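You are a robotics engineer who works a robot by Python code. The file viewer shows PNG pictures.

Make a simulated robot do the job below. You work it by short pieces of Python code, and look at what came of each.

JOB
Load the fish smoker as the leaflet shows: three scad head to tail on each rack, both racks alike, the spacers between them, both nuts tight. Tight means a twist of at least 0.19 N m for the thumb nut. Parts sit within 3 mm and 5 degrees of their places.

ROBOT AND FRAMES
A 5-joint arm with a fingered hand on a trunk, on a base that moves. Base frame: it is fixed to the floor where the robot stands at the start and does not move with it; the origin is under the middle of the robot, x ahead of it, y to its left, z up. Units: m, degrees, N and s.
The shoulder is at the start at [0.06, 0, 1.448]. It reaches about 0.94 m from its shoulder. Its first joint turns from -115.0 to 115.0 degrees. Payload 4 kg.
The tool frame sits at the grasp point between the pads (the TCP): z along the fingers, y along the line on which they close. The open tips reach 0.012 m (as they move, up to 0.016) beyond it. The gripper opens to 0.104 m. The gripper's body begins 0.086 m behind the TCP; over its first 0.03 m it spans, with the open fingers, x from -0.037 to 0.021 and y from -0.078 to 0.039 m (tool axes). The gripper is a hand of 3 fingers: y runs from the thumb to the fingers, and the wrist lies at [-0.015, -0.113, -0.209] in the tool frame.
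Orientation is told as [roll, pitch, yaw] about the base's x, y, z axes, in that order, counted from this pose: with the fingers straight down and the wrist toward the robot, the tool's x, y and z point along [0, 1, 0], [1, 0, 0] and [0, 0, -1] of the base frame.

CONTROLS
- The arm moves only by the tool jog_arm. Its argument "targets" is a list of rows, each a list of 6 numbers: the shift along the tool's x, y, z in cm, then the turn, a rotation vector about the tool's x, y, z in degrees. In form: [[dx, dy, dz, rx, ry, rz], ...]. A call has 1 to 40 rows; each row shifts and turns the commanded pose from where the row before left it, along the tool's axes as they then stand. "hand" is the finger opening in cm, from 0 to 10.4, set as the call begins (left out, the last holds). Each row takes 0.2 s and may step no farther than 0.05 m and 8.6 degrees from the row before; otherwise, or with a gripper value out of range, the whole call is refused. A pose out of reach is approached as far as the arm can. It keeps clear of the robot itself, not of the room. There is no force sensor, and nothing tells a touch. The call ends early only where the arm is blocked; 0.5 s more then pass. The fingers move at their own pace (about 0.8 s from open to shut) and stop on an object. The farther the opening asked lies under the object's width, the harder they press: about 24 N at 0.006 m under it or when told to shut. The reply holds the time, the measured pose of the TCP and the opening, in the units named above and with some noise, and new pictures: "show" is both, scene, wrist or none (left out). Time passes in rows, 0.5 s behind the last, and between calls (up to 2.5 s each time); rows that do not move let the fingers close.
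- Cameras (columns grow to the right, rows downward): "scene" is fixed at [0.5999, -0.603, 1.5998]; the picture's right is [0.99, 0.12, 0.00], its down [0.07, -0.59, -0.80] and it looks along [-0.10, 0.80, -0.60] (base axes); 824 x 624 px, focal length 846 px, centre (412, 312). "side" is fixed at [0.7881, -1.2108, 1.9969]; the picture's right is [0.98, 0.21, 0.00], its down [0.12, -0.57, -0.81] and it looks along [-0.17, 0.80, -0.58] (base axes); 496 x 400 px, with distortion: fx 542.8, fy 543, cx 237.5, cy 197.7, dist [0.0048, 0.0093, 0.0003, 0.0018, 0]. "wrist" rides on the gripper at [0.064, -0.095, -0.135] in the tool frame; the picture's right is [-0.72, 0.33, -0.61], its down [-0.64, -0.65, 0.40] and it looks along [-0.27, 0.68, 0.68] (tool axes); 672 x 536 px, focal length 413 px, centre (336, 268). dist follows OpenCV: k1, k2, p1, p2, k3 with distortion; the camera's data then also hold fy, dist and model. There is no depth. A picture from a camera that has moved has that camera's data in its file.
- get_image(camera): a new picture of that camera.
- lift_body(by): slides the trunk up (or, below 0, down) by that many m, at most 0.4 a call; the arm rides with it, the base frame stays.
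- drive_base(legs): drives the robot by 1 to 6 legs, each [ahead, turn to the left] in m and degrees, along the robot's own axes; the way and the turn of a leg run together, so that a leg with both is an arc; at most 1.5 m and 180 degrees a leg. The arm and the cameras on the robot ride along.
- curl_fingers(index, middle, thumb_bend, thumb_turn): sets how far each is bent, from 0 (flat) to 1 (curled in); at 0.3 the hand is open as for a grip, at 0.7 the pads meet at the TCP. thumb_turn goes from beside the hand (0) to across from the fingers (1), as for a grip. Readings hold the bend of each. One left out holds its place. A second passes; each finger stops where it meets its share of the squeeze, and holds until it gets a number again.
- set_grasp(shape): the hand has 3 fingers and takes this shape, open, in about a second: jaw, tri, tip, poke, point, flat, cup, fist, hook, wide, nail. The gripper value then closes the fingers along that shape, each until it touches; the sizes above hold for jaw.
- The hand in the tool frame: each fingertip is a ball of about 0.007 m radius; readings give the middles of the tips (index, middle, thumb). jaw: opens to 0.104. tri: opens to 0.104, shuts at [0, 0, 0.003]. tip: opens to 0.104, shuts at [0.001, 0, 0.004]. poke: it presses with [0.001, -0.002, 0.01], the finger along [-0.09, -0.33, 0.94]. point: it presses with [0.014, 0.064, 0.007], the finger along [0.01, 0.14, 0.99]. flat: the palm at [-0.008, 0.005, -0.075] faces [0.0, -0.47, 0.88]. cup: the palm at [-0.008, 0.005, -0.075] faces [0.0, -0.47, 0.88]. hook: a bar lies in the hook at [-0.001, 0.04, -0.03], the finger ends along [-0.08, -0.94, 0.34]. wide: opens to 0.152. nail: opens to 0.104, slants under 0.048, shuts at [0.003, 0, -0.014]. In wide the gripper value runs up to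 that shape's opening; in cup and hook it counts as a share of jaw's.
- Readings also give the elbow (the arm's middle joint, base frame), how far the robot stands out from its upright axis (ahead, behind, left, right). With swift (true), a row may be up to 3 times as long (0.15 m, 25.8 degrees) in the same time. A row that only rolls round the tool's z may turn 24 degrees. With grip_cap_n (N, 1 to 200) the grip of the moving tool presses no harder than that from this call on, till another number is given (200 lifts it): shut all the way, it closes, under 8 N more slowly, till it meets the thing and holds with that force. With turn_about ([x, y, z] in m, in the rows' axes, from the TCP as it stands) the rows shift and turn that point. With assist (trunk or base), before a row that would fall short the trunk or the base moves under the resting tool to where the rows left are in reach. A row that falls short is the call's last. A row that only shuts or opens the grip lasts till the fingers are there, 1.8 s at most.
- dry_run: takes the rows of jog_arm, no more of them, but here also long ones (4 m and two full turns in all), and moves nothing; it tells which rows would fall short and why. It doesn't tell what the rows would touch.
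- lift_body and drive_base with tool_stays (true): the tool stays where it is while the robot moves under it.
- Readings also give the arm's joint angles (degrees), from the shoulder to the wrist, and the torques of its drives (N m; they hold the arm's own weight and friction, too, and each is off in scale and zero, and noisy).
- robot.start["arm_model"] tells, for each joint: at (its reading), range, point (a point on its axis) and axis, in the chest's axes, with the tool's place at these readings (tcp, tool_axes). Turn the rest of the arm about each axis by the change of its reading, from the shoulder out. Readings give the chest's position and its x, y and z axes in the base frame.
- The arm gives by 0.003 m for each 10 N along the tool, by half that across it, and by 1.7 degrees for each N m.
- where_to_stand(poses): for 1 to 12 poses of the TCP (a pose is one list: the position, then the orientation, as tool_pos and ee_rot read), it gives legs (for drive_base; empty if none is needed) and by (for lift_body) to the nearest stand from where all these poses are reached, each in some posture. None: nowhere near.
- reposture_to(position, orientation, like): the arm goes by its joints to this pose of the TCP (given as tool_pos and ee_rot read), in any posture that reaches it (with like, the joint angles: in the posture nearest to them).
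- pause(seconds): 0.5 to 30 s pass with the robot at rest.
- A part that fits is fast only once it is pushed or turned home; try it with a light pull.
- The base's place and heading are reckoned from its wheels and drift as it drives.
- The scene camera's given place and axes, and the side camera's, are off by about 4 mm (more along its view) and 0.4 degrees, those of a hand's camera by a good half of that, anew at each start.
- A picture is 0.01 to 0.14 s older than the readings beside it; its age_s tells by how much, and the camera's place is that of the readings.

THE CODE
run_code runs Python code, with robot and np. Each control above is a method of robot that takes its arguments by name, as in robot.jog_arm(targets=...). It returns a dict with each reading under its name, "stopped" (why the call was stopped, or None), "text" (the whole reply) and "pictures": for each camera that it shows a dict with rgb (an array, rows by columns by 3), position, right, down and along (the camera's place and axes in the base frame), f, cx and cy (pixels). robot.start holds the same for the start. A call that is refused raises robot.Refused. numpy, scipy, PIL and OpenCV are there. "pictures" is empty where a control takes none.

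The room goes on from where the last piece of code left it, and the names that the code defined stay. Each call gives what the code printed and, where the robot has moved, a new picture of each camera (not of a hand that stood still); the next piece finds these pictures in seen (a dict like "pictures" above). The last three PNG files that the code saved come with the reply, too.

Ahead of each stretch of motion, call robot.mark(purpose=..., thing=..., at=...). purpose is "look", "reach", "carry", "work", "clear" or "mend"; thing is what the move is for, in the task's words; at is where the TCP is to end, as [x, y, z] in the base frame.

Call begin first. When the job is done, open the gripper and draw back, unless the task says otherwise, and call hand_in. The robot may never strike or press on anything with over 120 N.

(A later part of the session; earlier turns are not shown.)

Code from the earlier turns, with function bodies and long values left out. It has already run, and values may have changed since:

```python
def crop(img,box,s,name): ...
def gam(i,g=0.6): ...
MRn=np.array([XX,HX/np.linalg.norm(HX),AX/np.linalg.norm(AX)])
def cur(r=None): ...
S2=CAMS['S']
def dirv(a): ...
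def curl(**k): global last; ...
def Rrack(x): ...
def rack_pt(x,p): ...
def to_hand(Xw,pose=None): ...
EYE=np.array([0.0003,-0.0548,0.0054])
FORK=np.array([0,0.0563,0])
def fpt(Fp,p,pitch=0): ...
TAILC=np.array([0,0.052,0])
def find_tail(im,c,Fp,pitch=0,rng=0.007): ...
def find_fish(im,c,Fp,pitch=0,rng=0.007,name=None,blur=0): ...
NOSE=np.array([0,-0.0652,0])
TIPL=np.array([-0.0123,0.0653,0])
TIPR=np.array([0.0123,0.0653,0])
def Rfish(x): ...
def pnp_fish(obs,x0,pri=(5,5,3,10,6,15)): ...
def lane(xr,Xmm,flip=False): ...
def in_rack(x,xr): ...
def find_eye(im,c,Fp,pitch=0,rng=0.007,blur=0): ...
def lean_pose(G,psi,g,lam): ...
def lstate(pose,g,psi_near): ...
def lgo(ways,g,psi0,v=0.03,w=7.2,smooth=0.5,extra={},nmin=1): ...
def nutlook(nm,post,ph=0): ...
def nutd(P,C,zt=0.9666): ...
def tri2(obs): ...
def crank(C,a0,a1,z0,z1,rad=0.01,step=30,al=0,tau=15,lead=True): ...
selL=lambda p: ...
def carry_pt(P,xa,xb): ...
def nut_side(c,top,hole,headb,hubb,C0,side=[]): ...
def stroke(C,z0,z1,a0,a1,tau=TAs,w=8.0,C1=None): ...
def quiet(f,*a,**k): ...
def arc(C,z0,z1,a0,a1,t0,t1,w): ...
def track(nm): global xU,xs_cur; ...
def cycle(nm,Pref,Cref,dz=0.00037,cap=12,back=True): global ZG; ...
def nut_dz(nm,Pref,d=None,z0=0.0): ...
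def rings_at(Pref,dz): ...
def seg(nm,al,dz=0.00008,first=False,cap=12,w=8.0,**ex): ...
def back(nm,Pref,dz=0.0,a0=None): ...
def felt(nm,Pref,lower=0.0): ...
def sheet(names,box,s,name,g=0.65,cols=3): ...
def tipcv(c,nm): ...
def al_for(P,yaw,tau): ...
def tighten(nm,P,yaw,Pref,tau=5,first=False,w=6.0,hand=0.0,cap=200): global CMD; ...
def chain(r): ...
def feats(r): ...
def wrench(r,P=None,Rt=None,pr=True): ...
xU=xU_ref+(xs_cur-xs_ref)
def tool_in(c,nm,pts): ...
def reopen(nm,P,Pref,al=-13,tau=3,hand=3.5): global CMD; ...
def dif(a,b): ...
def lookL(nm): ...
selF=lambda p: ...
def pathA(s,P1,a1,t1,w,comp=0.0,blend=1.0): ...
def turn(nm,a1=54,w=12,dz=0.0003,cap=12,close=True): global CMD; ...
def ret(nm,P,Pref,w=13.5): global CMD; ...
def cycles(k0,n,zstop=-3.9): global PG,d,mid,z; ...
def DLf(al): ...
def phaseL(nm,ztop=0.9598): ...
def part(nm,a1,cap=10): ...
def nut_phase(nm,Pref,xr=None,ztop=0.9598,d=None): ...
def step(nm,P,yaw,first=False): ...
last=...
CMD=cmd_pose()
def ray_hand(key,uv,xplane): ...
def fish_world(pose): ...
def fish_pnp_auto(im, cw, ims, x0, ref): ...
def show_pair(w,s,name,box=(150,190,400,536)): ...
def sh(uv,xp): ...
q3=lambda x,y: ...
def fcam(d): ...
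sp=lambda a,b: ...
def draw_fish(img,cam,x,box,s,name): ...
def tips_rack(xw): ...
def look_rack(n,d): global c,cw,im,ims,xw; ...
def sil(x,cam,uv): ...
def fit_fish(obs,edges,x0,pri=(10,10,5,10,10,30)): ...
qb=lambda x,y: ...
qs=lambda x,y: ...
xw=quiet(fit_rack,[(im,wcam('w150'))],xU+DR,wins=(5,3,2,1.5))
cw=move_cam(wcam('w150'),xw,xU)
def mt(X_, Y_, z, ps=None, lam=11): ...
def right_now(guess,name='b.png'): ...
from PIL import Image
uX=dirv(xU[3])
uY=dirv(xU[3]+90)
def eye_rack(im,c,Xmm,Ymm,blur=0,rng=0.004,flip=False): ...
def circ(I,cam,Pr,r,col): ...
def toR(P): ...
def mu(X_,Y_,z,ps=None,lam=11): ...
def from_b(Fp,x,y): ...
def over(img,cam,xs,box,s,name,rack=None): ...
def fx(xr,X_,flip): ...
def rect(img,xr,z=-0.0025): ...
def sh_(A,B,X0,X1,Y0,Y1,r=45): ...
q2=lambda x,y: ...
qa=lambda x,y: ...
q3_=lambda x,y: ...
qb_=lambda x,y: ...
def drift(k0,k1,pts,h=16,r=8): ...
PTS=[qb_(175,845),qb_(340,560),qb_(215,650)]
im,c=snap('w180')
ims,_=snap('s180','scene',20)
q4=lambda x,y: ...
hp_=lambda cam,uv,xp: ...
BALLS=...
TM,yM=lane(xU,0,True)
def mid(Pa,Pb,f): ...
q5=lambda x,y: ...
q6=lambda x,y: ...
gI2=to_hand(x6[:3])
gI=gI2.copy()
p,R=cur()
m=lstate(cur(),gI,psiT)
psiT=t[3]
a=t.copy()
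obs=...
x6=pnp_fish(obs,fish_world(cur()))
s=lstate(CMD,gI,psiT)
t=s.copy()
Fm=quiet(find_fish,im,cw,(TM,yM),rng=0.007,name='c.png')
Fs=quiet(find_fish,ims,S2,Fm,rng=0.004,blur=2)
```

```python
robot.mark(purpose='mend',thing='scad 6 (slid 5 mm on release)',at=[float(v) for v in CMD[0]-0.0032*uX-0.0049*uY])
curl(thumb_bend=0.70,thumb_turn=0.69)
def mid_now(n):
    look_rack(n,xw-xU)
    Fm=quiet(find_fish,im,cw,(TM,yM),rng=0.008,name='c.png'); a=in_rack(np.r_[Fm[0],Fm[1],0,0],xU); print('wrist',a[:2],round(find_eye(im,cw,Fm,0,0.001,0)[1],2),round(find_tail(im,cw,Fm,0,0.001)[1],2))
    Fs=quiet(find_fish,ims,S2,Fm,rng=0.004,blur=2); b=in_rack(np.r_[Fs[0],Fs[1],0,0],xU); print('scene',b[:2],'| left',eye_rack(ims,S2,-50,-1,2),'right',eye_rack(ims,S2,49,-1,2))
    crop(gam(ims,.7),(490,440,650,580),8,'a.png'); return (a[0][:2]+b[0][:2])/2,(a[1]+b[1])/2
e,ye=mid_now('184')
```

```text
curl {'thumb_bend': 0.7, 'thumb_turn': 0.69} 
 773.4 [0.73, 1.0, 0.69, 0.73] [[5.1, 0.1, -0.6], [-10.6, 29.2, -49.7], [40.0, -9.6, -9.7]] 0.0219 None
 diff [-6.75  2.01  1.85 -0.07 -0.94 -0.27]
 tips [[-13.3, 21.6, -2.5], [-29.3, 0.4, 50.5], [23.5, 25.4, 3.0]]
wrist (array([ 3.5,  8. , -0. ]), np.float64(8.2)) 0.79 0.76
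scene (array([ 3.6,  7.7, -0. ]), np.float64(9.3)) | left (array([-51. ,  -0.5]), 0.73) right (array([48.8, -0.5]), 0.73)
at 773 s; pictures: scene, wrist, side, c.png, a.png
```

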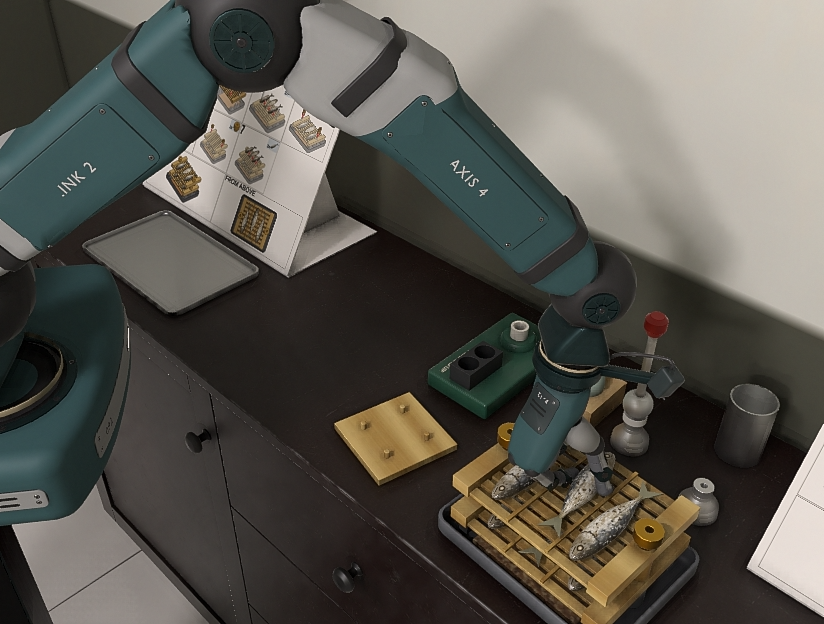

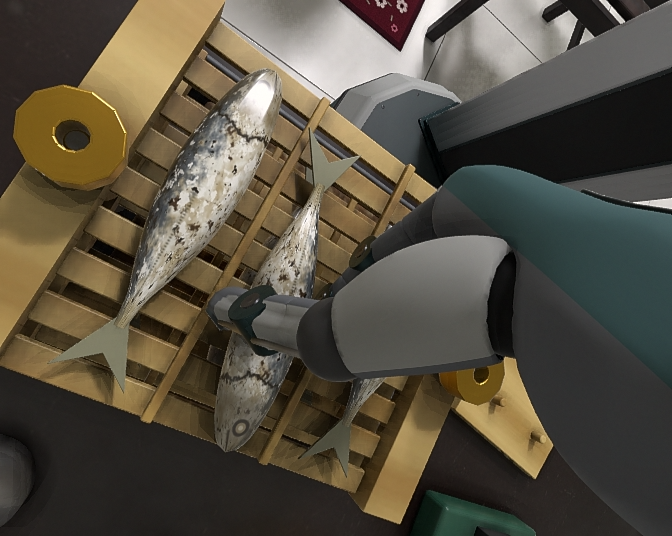

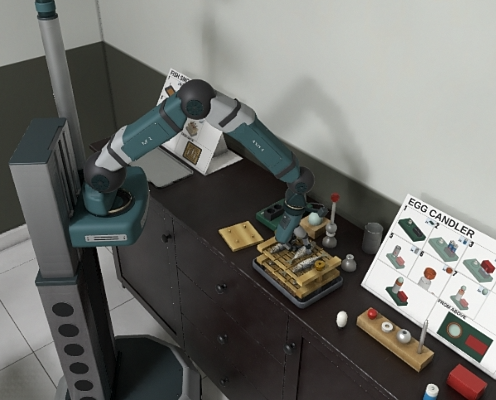

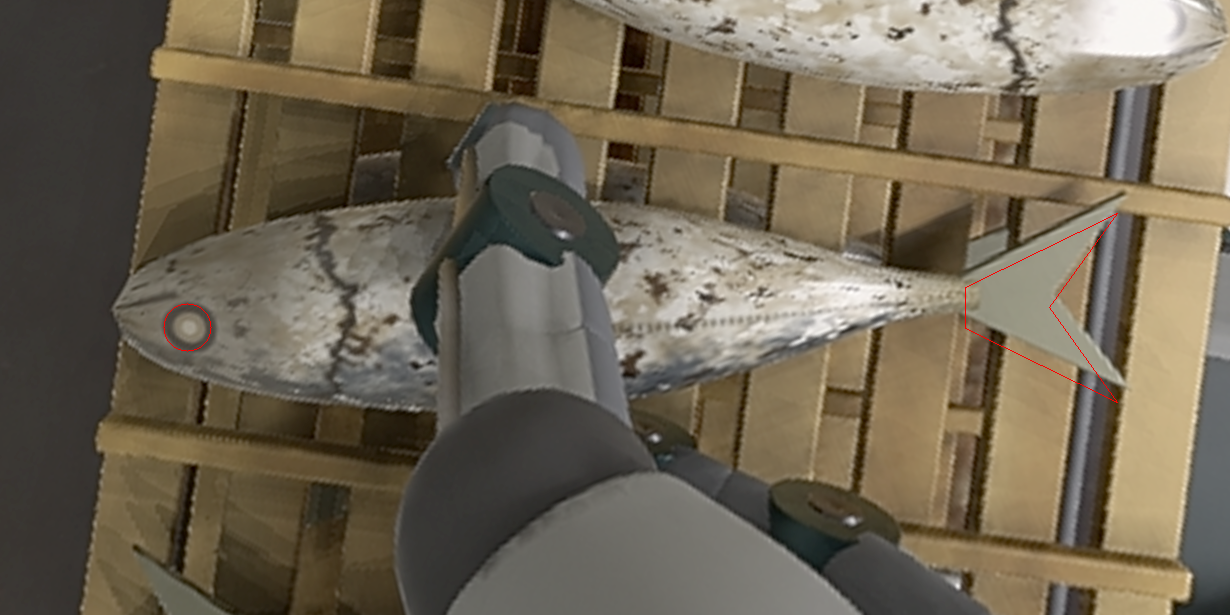

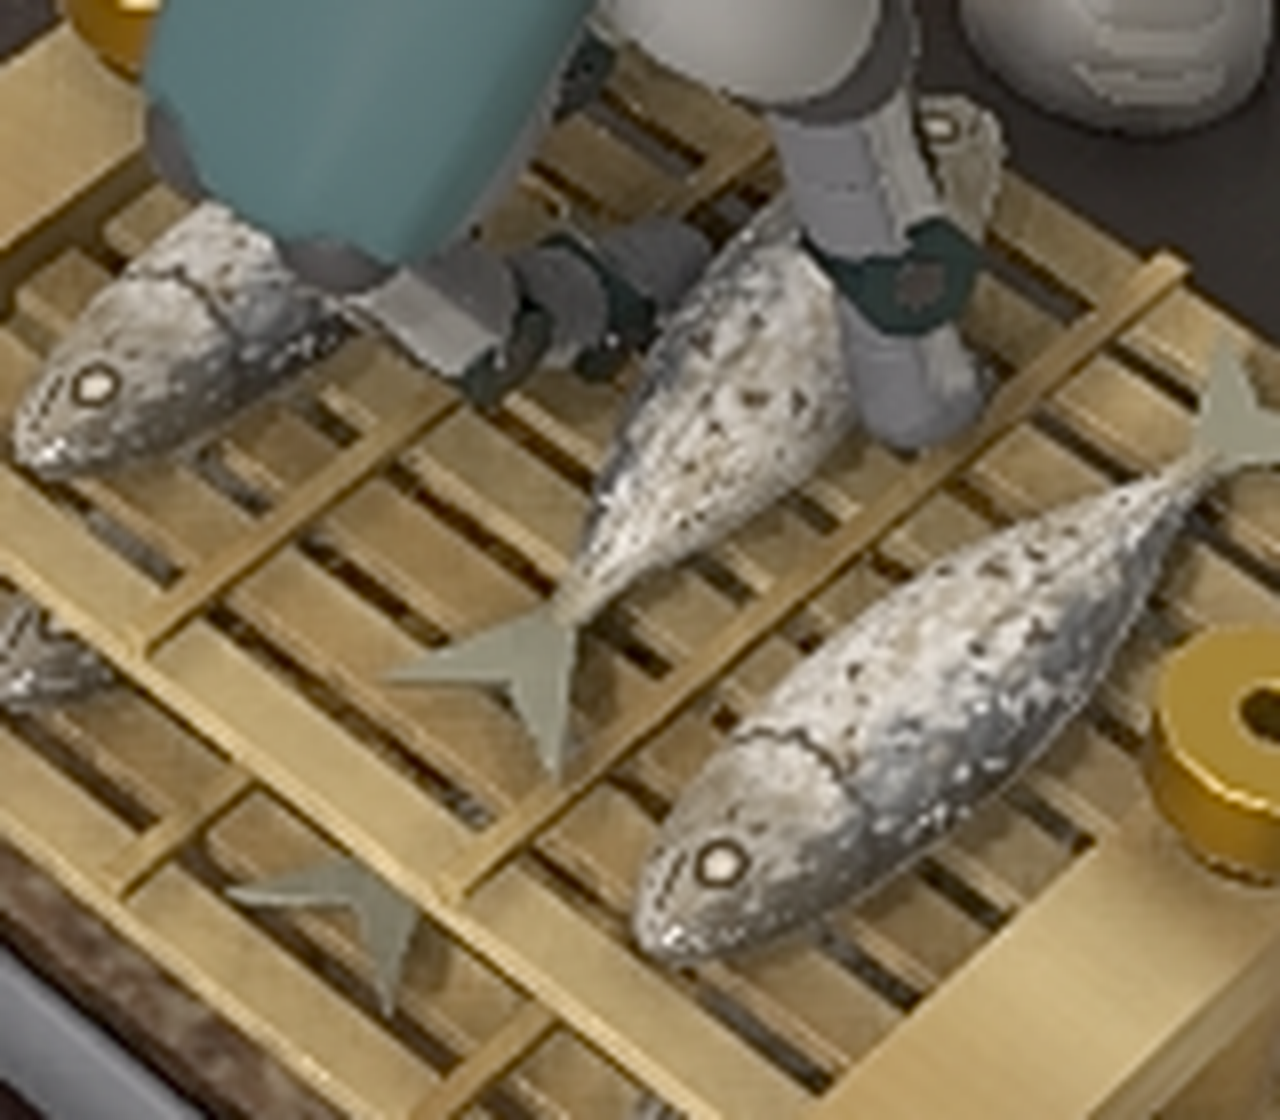

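```python
dH=np.array([0.0038,-0.002,0.0005])
Pf=rack_pt(xU,(3.7,7.9,-2.5)); gM=to_hand(Pf)
s=lstate(CMD,gM,psiT); m=lstate(cur(),gM,psiT); t=s.copy(); t[:3]+=rack_pt(xU,(-0.6,-0.3,-2.5+1.0))-m[:3]; t[3]-=8.2; t[4]+=1.5
def balls_at(pose):
    F_=pose[1]@MRn.T
    for k,(q,r) in BALLS.items():
        w=(pose[0]+F_@(q+dH)-xU[:3])@Rrack(xU)*1000; print('  ',k,w.round(1),'bottom over slats',round(w[2]-r+11,1))
balls_at(cur()); d_=cur()[0]-CMD[0]; P=lean_pose(t[:3],t[3],gM,t[4]); print(); balls_at((P[0]+d_,P[1])); print(last['joint torques'])
```

```text
itip [-15.   16.4  -3.8] bottom over slats 0.2
   idip [-17.9   2.3   0.8] bottom over slats 4.3
   ipip [-22.8 -23.9   2.7] bottom over slats 5.7
   mpip [-37.4 -13.2  13.2] bottom over slats 16.2
   mpip_out [-44.3 -11.9  13.6] bottom over slats 16.6
   ttip [18.5 13.9  1.1] bottom over slats 4.1

   itip [-17.9  10.7  -3.1] bottom over slats 0.9
   idip [-22.8  -2.6   1.9] bottom over slats 5.4
   ipip [-31.3 -27.9   4.7] bottom over slats 7.7
   mpip [-44.3 -14.8  14.9] bottom over slats 17.9
   mpip_out [-50.9 -12.5  15.2] bottom over slats 18.2
   ttip [14.9  3.7  1.8] bottom over slats 4.8
[-0.88, -13.75, -0.37, -5.61, 0.03, 0.47, -0.09]
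at 773 s; pictures: none, as the robot has not moved
```

```python
t[4]=s[4]+3.2; t[2]+=0.0002
a=s+(t-s)*0.25; a[2]=t[2]; a[4]=s[4]+2.2
lgo([a,t],gM,psiT,v=0.0025,w=2.0,smooth=0.4); psiT=t[3]
e,ye=mid_now('185')
```

```text
t 774.9 stopped None pos [0.6858, 0.0215, 0.9404] rot [-3.9, 27.4, -151.2] q [4.9, 44.6, 0.0, 90.9, 0.0, 54.7, 159.9] tq [-3.53, -13.11, -0.63, -4.36, 0.04, 0.84, -0.25]
  bend [0.72, 1.0, 0.68, 0.73] xhd [[5.5, 2.1, 1.7], [-10.6, 29.2, -49.7], [40.6, -7.6, -9.9]]
  lstate [   0.6957   -0.0076    0.9394 -149.1132   10.1491] want [   0.6955   -0.0074    0.9392 -149.2587   10.2   ]
 diff [-7.72  1.82  0.14  0.16 -1.21 -0.  ]
 tips [[-15.8, 14.1, -1.1], [-32.7, 1.2, 55.4], [21.7, 13.3, 5.8]]
wrist (array([ 3.5, -0.3,  0. ]), np.float64(6.7)) 0.8 0.83
scene (array([ 0.7,  0.7, -0. ]), np.float64(8.6)) | left (array([-52.6,  -0.7]), 0.75) right (array([47. , -0.2]), 0.73)
at 775 s; pictures: scene, wrist, side, c.png, a.png
```

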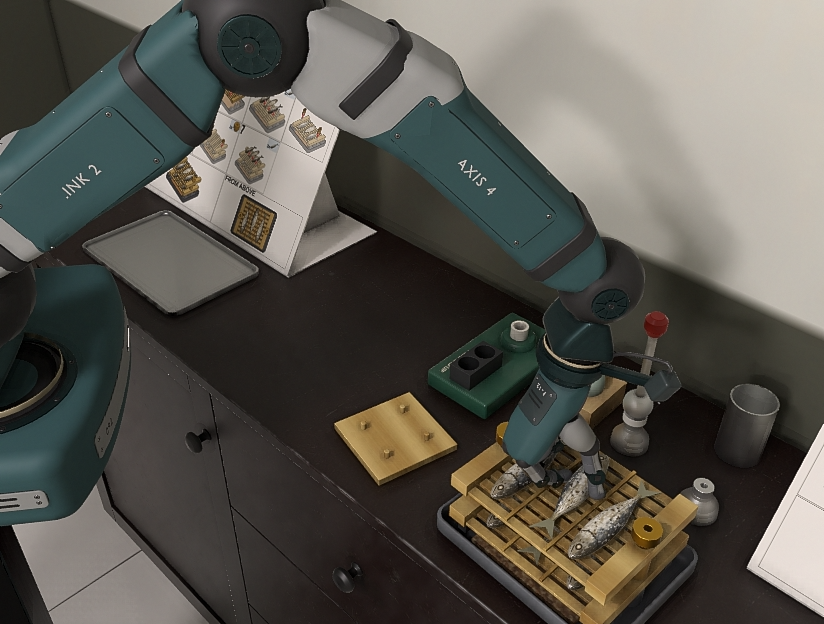

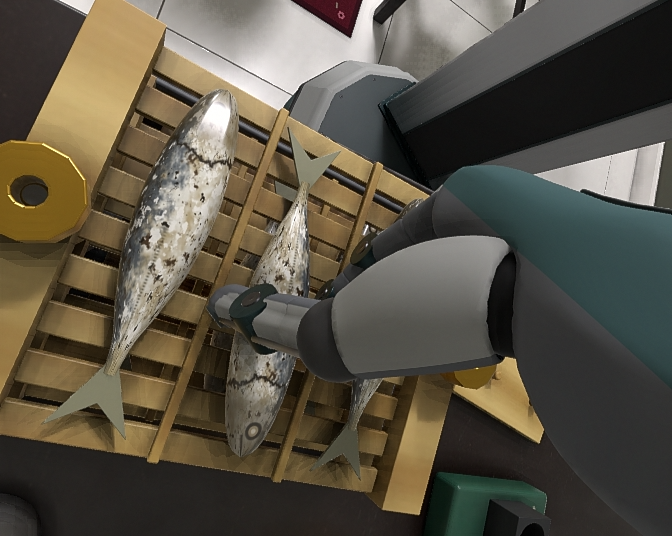

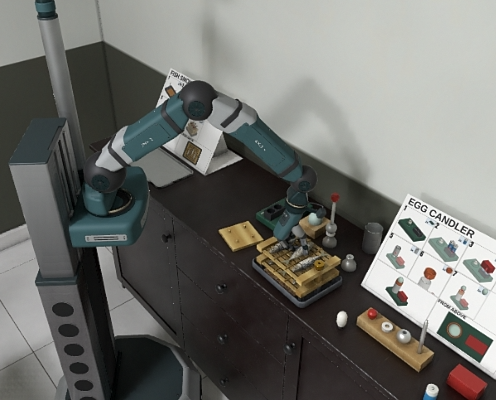

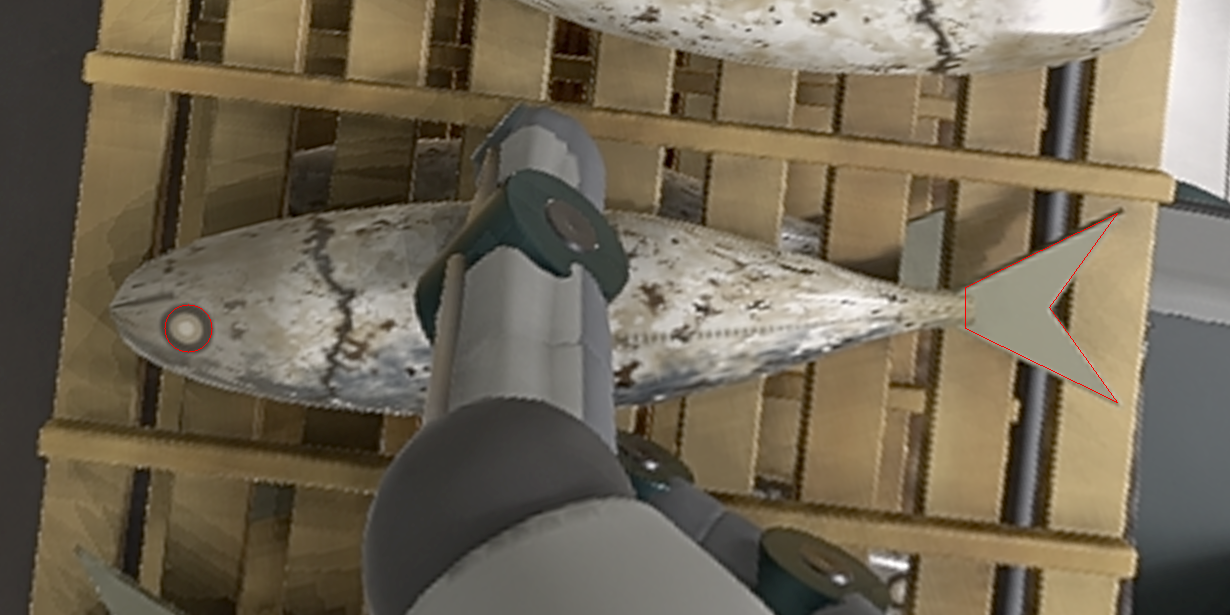

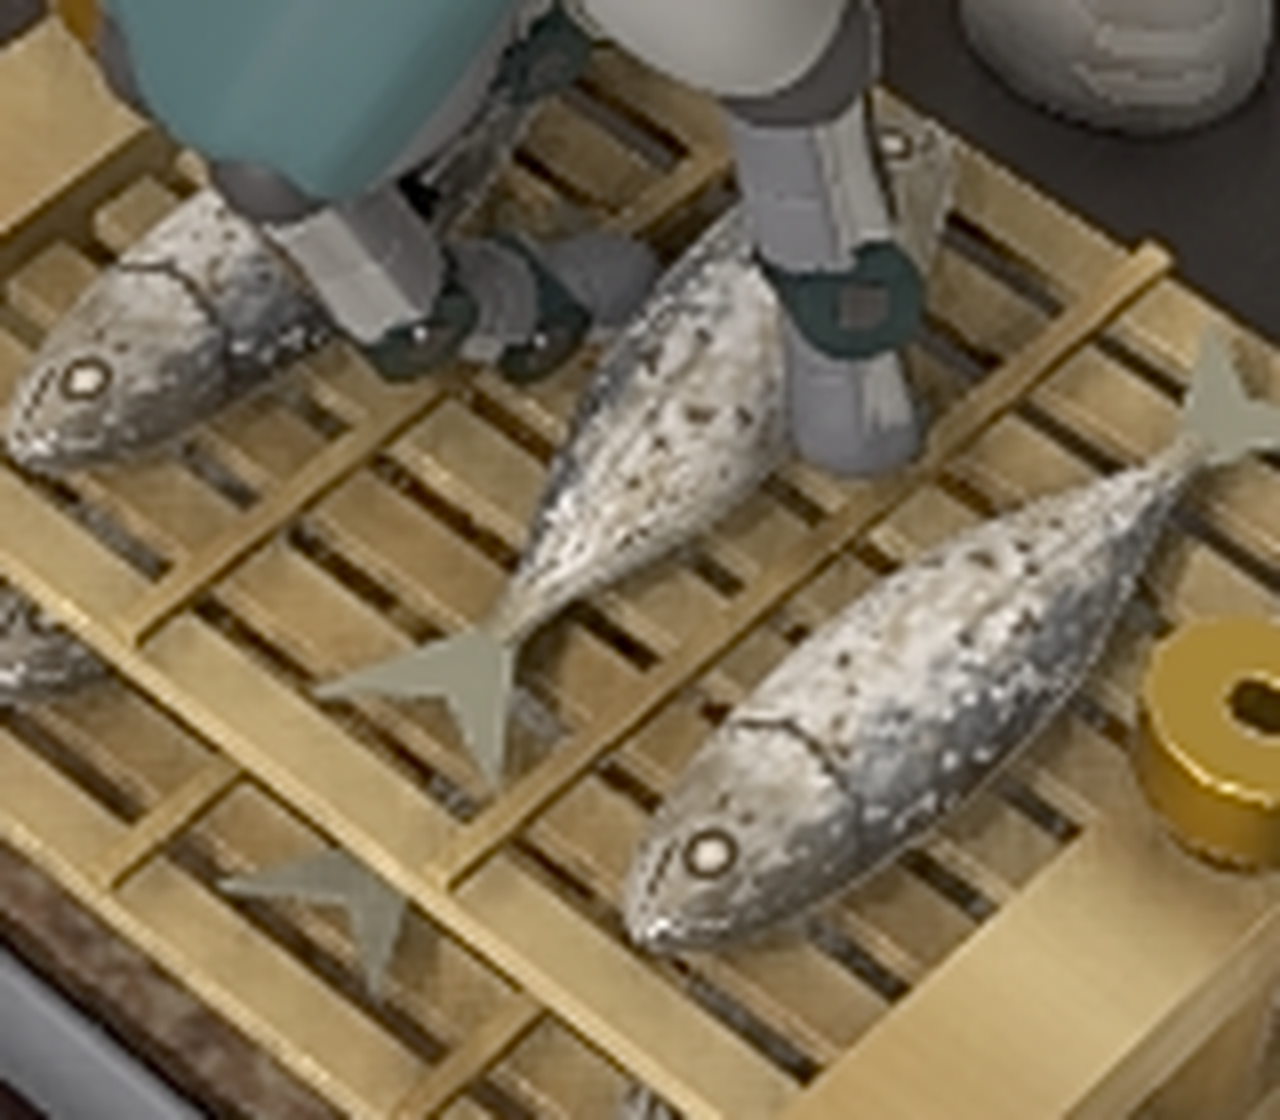

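```python
curl(thumb_bend=0.70,thumb_turn=0.635)
print(track('186t')); uX=dirv(xU[3]); uY=dirv(xU[3]+90); TM,yM=lane(xU,0,True)
xw[:2]=xU[:2]+[-0.0065,0.001]
e,ye=mid_now('186'); print(last['joint torques'])
```

```text
curl {'thumb_bend': 0.7, 'thumb_turn': 0.635} 
 776.1 [0.73, 1.0, 0.71, 0.7] [[6.4, 1.0, 0.6], [-10.6, 29.2, -49.7], [45.5, -6.1, -9.7]] 0.0261 None
[-3.92 -6.99 -3.82]
 diff [-6.39  0.67  1.95 -0.05 -1.28  0.02]
 tips [[-13.9, 14.9, -2.7], [-32.0, 1.3, 53.0], [26.4, 10.2, 3.0]]
wrist (array([ 2.1, -1.3,  0. ]), np.float64(-2.4)) 0.78 0.88
scene (array([ 1. , -1.1,  0. ]), np.float64(-2.3)) | left (array([-50.6,  -0.4]), 0.71) right (array([49. , -0.3]), 0.72)
[-0.13, -14.36, -0.47, -6.53, 0.01, 0.09, 0.03]
at 776 s; pictures: scene, wrist, side, c.png, a.png
```

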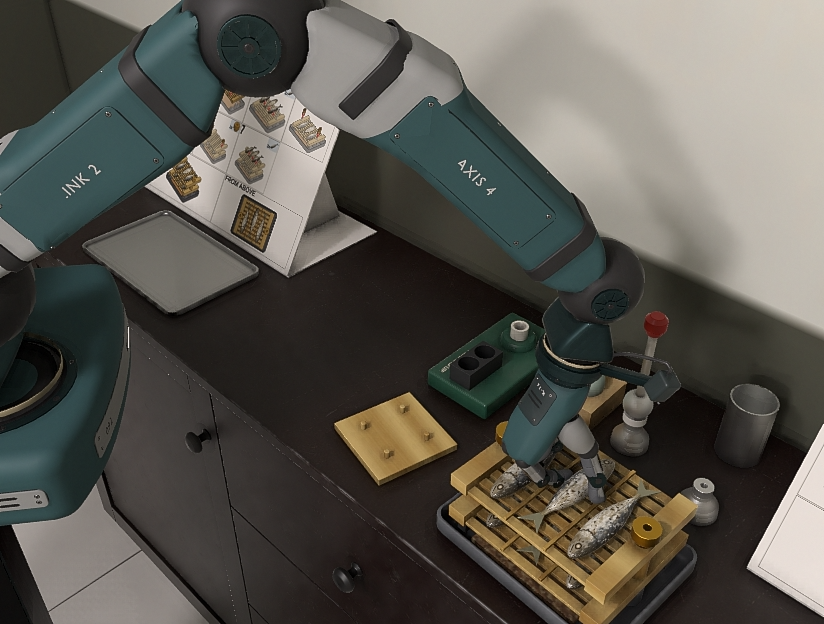

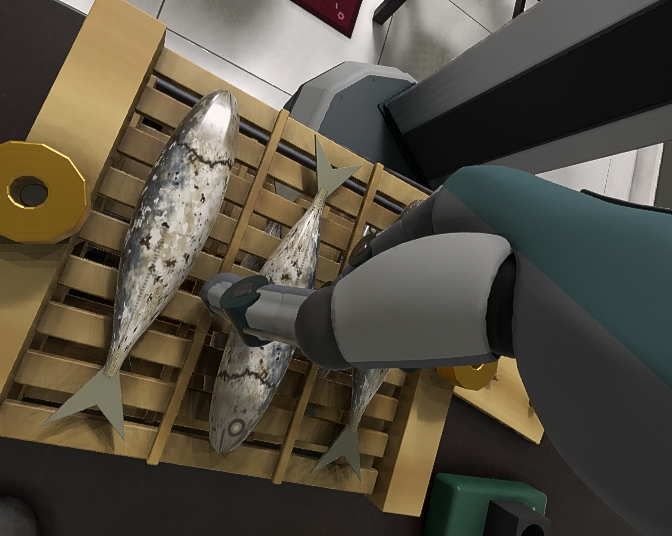

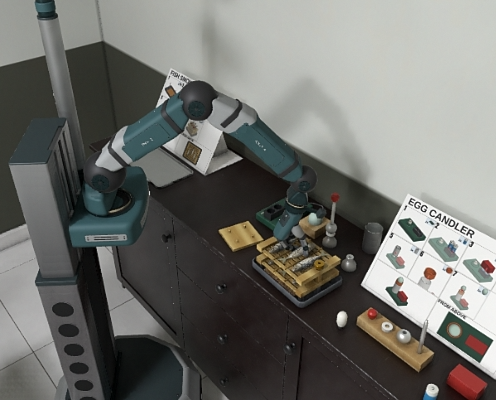

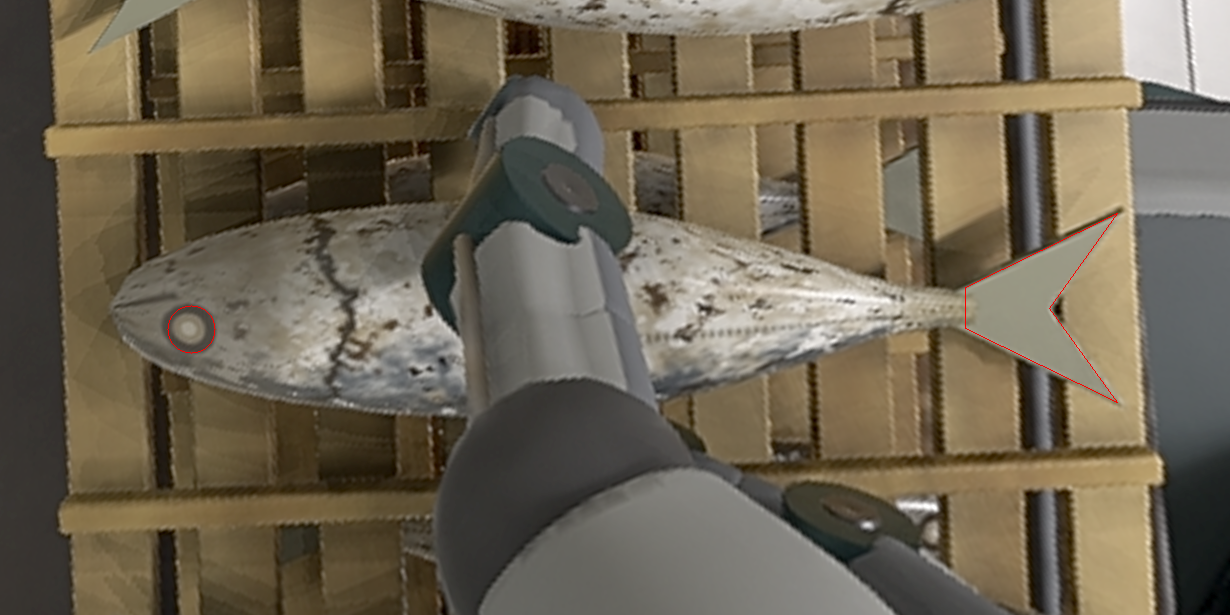

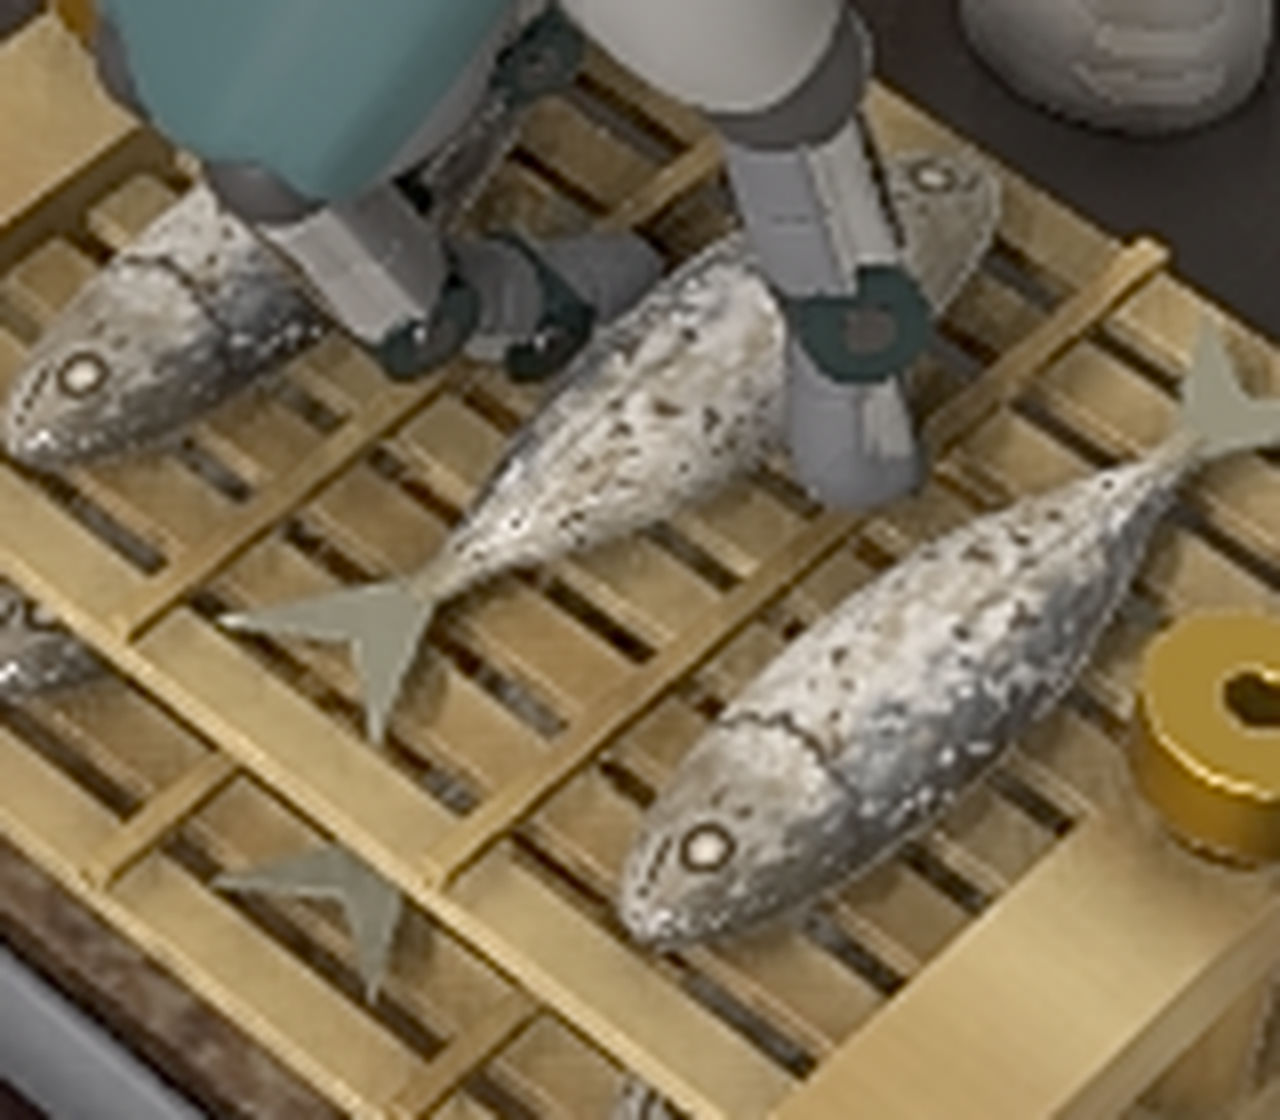

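```python
robot.mark(purpose='mend',thing='scad 6 (last 2 mm)',at=[float(v) for v in CMD[0]+0.010*uY+[0,0,0.005]])
s=lstate(CMD,gM,psiT); a=s.copy(); a[2]+=0.0045; b=a.copy(); b[:3]+=0.010*uY+0.0005*uX+[0,0,0.0005]
lgo([a,b],gM,psiT,v=0.003,smooth=0.3)
print(track('187t')); TM,yM=lane(xU,0,True)
e,ye=mid_now('187'); balls_at(cur())
Image.fromarray(gam(im,.7)).resize((1344,1072),Image.BICUBIC).save('b.png')
```

```text
t 777.5 stopped None pos [0.6934, 0.0288, 0.9455] rot [-3.8, 27.3, -151.1] q [4.3, 45.2, 0.0, 88.7, 0.0, 56.3, 160.5] tq [0.29, -14.2, -0.48, -6.94, 0.03, 0.14, 0.0]
  bend [0.73, 1.0, 0.74, 0.71] xhd [[5.3, 0.0, 0.3], [-10.6, 29.2, -49.7], [44.7, -4.7, -8.4]]
  lstate [   0.7033   -0.0003    0.9446 -149.0733   10.2174] want [   0.7023   -0.        0.9442 -149.2609   10.2   ]
[-3.92 -7.01 -3.81]
 diff [-6.7   1.72  0.58 -0.09 -1.35  0.02]
 tips [[-11.9, 26.0, 4.5], [-29.2, 11.1, 60.0], [27.8, 18.8, 9.1]]
wrist (array([ 2.4, -1.2,  0. ]), np.float64(-2.6)) 0.79 0.87
scene (array([ 2.1,  0.6, -0. ]), np.float64(-3.4)) | left (array([-50.6,  -0.4]), 0.71) right (array([49. , -0.3]), 0.72)
   itip [-14.  20.   3.] bottom over slats 7.0
   idip [-18.8   6.8   8.4] bottom over slats 11.9
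   ipip [-27.3 -18.3  12. ] bottom over slats 15.0
   mpip [-40.1  -5.   22.1] bottom over slats 25.1
   mpip_out [-46.7  -2.7  22.5] bottom over slats 25.5
   ttip [18.8 13.1  7.5] bottom over slats 10.5
at 778 s; pictures: scene, wrist, side, c.png, a.png, b.png
```

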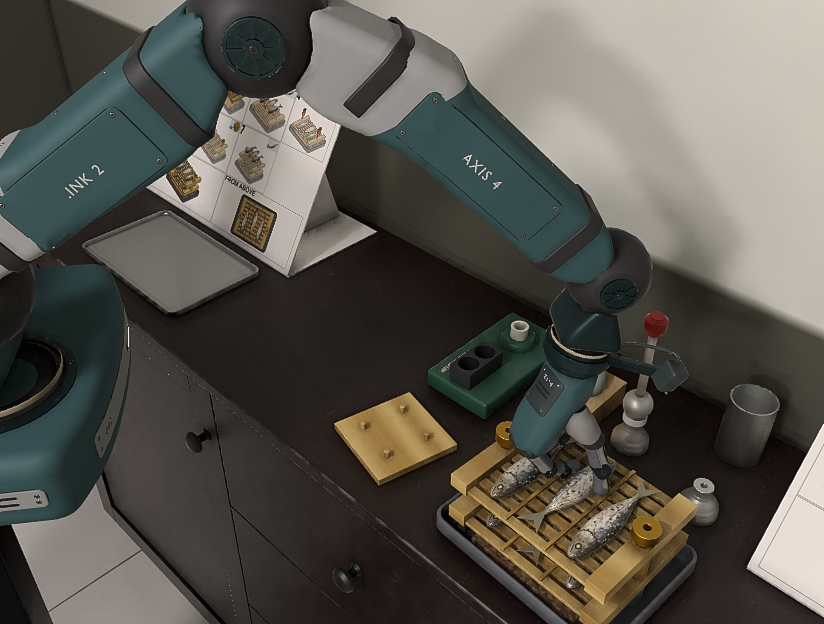

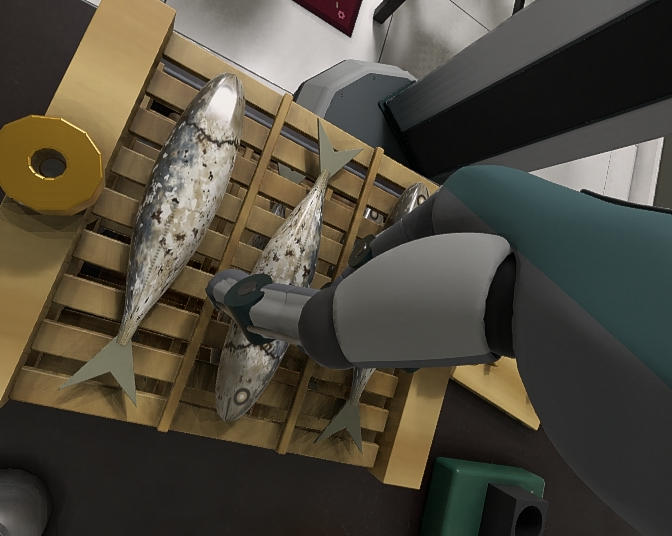

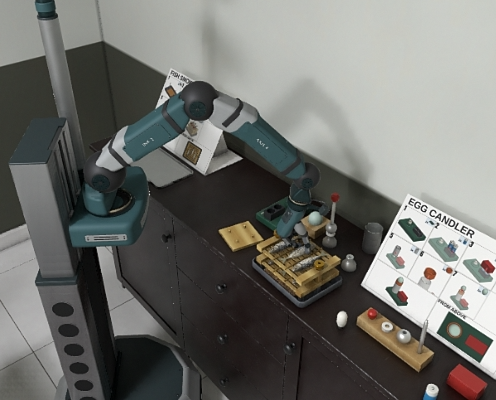

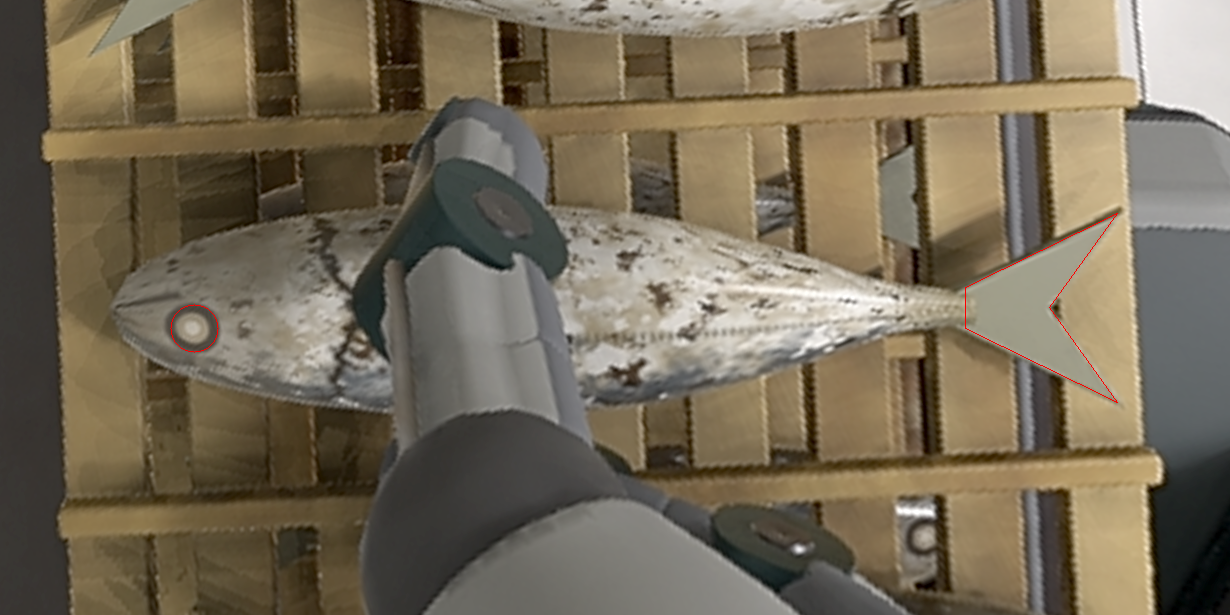

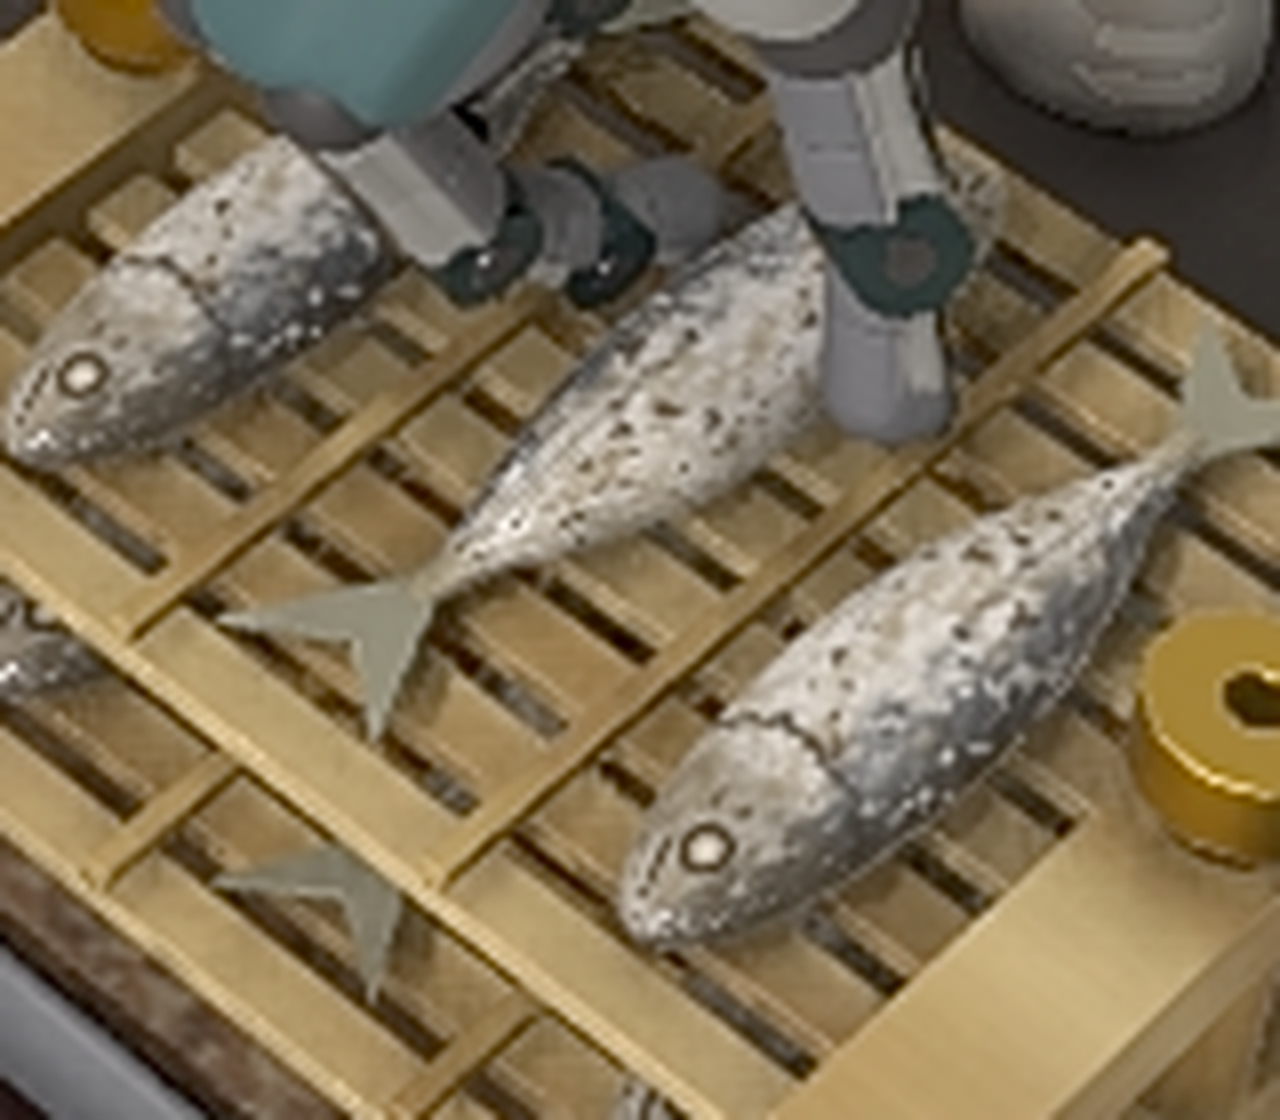

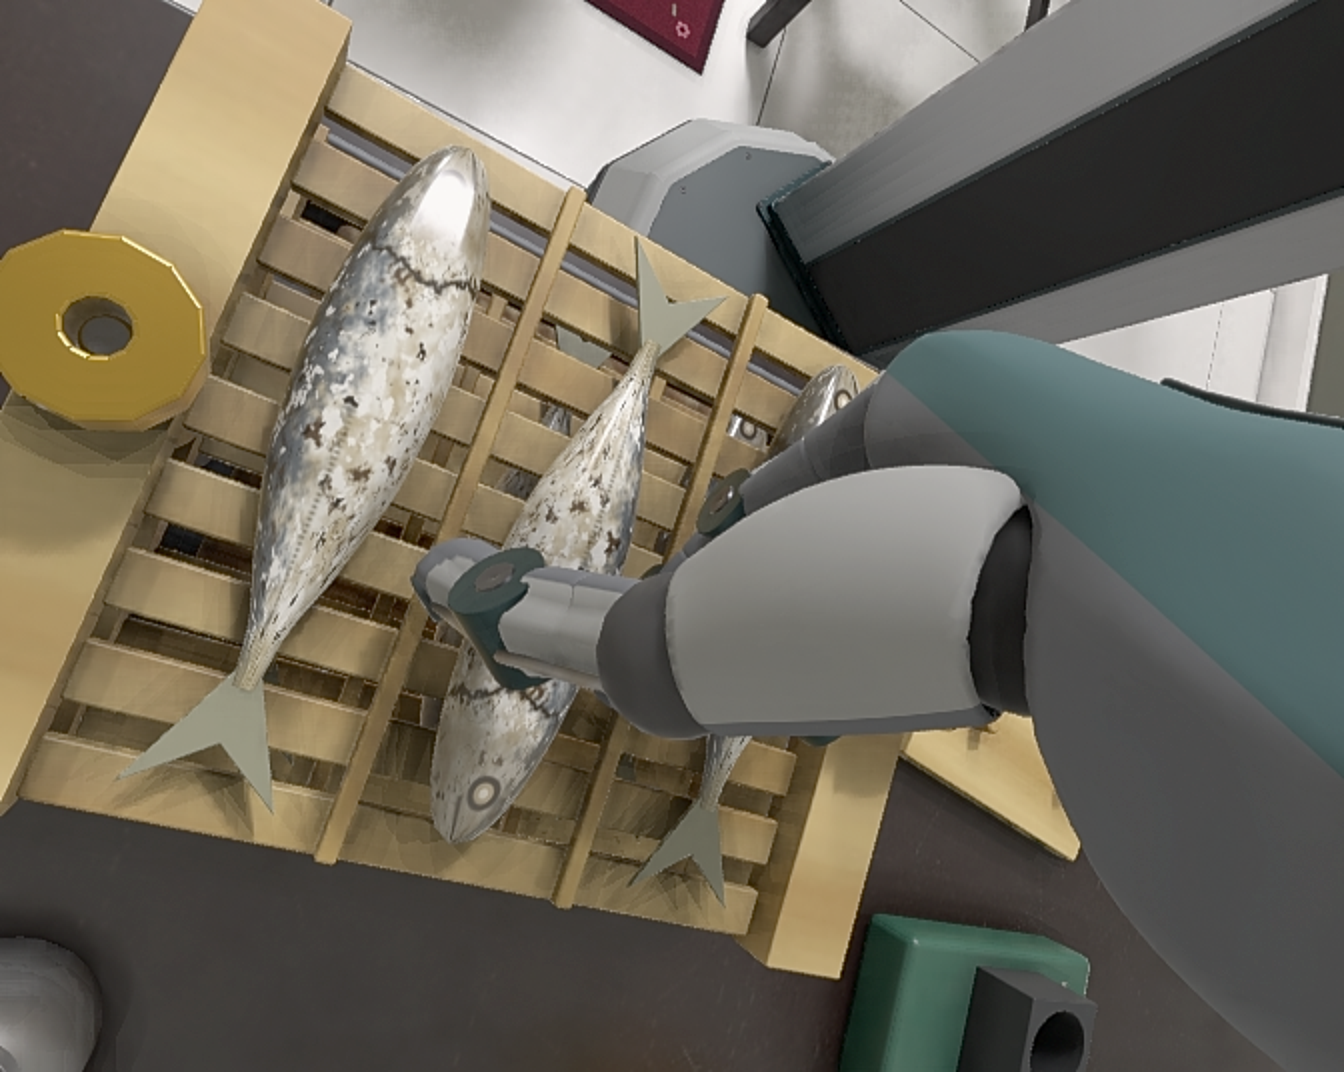

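```python
s=lstate(CMD,gM,psiT); a=s.copy(); a[:3]+=0.001*uY-0.0008*uX+[0,0,-0.0015]; b=a.copy(); b[:3]+=-0.0036*uX
lgo([a,b],gM,psiT,v=0.0012,smooth=0.3)
print(track('188t')); TM,yM=lane(xU,0,True)
e,ye=mid_now('188'); balls_at(cur())
Fg=(TM,yM); t_,s_=find_tail(ims,S2,Fg,0,0.006); print('tail by scene',((t_-fpt(Fg,TAILC))@Rrack(xU)*1000).round(1),s_)
```

```text
t 778.7 stopped None pos [0.6904, 0.0335, 0.9436] rot [-3.7, 27.3, -151.0] q [3.8, 45.2, 0.0, 89.2, 0.0, 55.8, 160.9] tq [0.06, -14.62, -0.54, -6.43, 0.03, 0.19, -0.04]
  bend [0.73, 1.0, 0.74, 0.71] xhd [[5.3, 0.0, 0.3], [-10.6, 29.2, -49.7], [45.1, -5.8, -9.0]]
  lstate [   0.7004    0.0044    0.9427 -149.0257   10.1912] want [   0.6996    0.0036    0.9427 -149.2607   10.2   ]
[-3.89 -6.94 -3.82]
 diff [-8.17  1.17  1.65  0.03 -1.04  0.05]
 tips [[-16.4, 29.0, 1.6], [-34.2, 14.1, 57.0], [24.0, 22.7, 6.7]]
wrist (array([ 0. , -1.3,  0. ]), np.float64(-0.9)) 0.78 0.86
scene (array([ 0.2,  0.5, -0. ]), np.float64(-1.7)) | left (array([-50.7,  -0.4]), 0.72) right (array([49. , -0.3]), 0.72)
   itip [-19.3  21.6   1.1] bottom over slats 5.1
   idip [-24.1   8.4   6.6] bottom over slats 10.1
   ipip [-32.6 -16.7  10.1] bottom over slats 13.1
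   mpip [-45.4  -3.4  20.1] bottom over slats 23.1
   mpip_out [-52.   -1.1  20.5] bottom over slats 23.5
   ttip [13.5 14.7  5.7] bottom over slats 8.7
tail by scene [-1.6 -1.3  0. ] 0.933344304561615
at 779 s; pictures: scene, wrist, side, c.png, a.png
```

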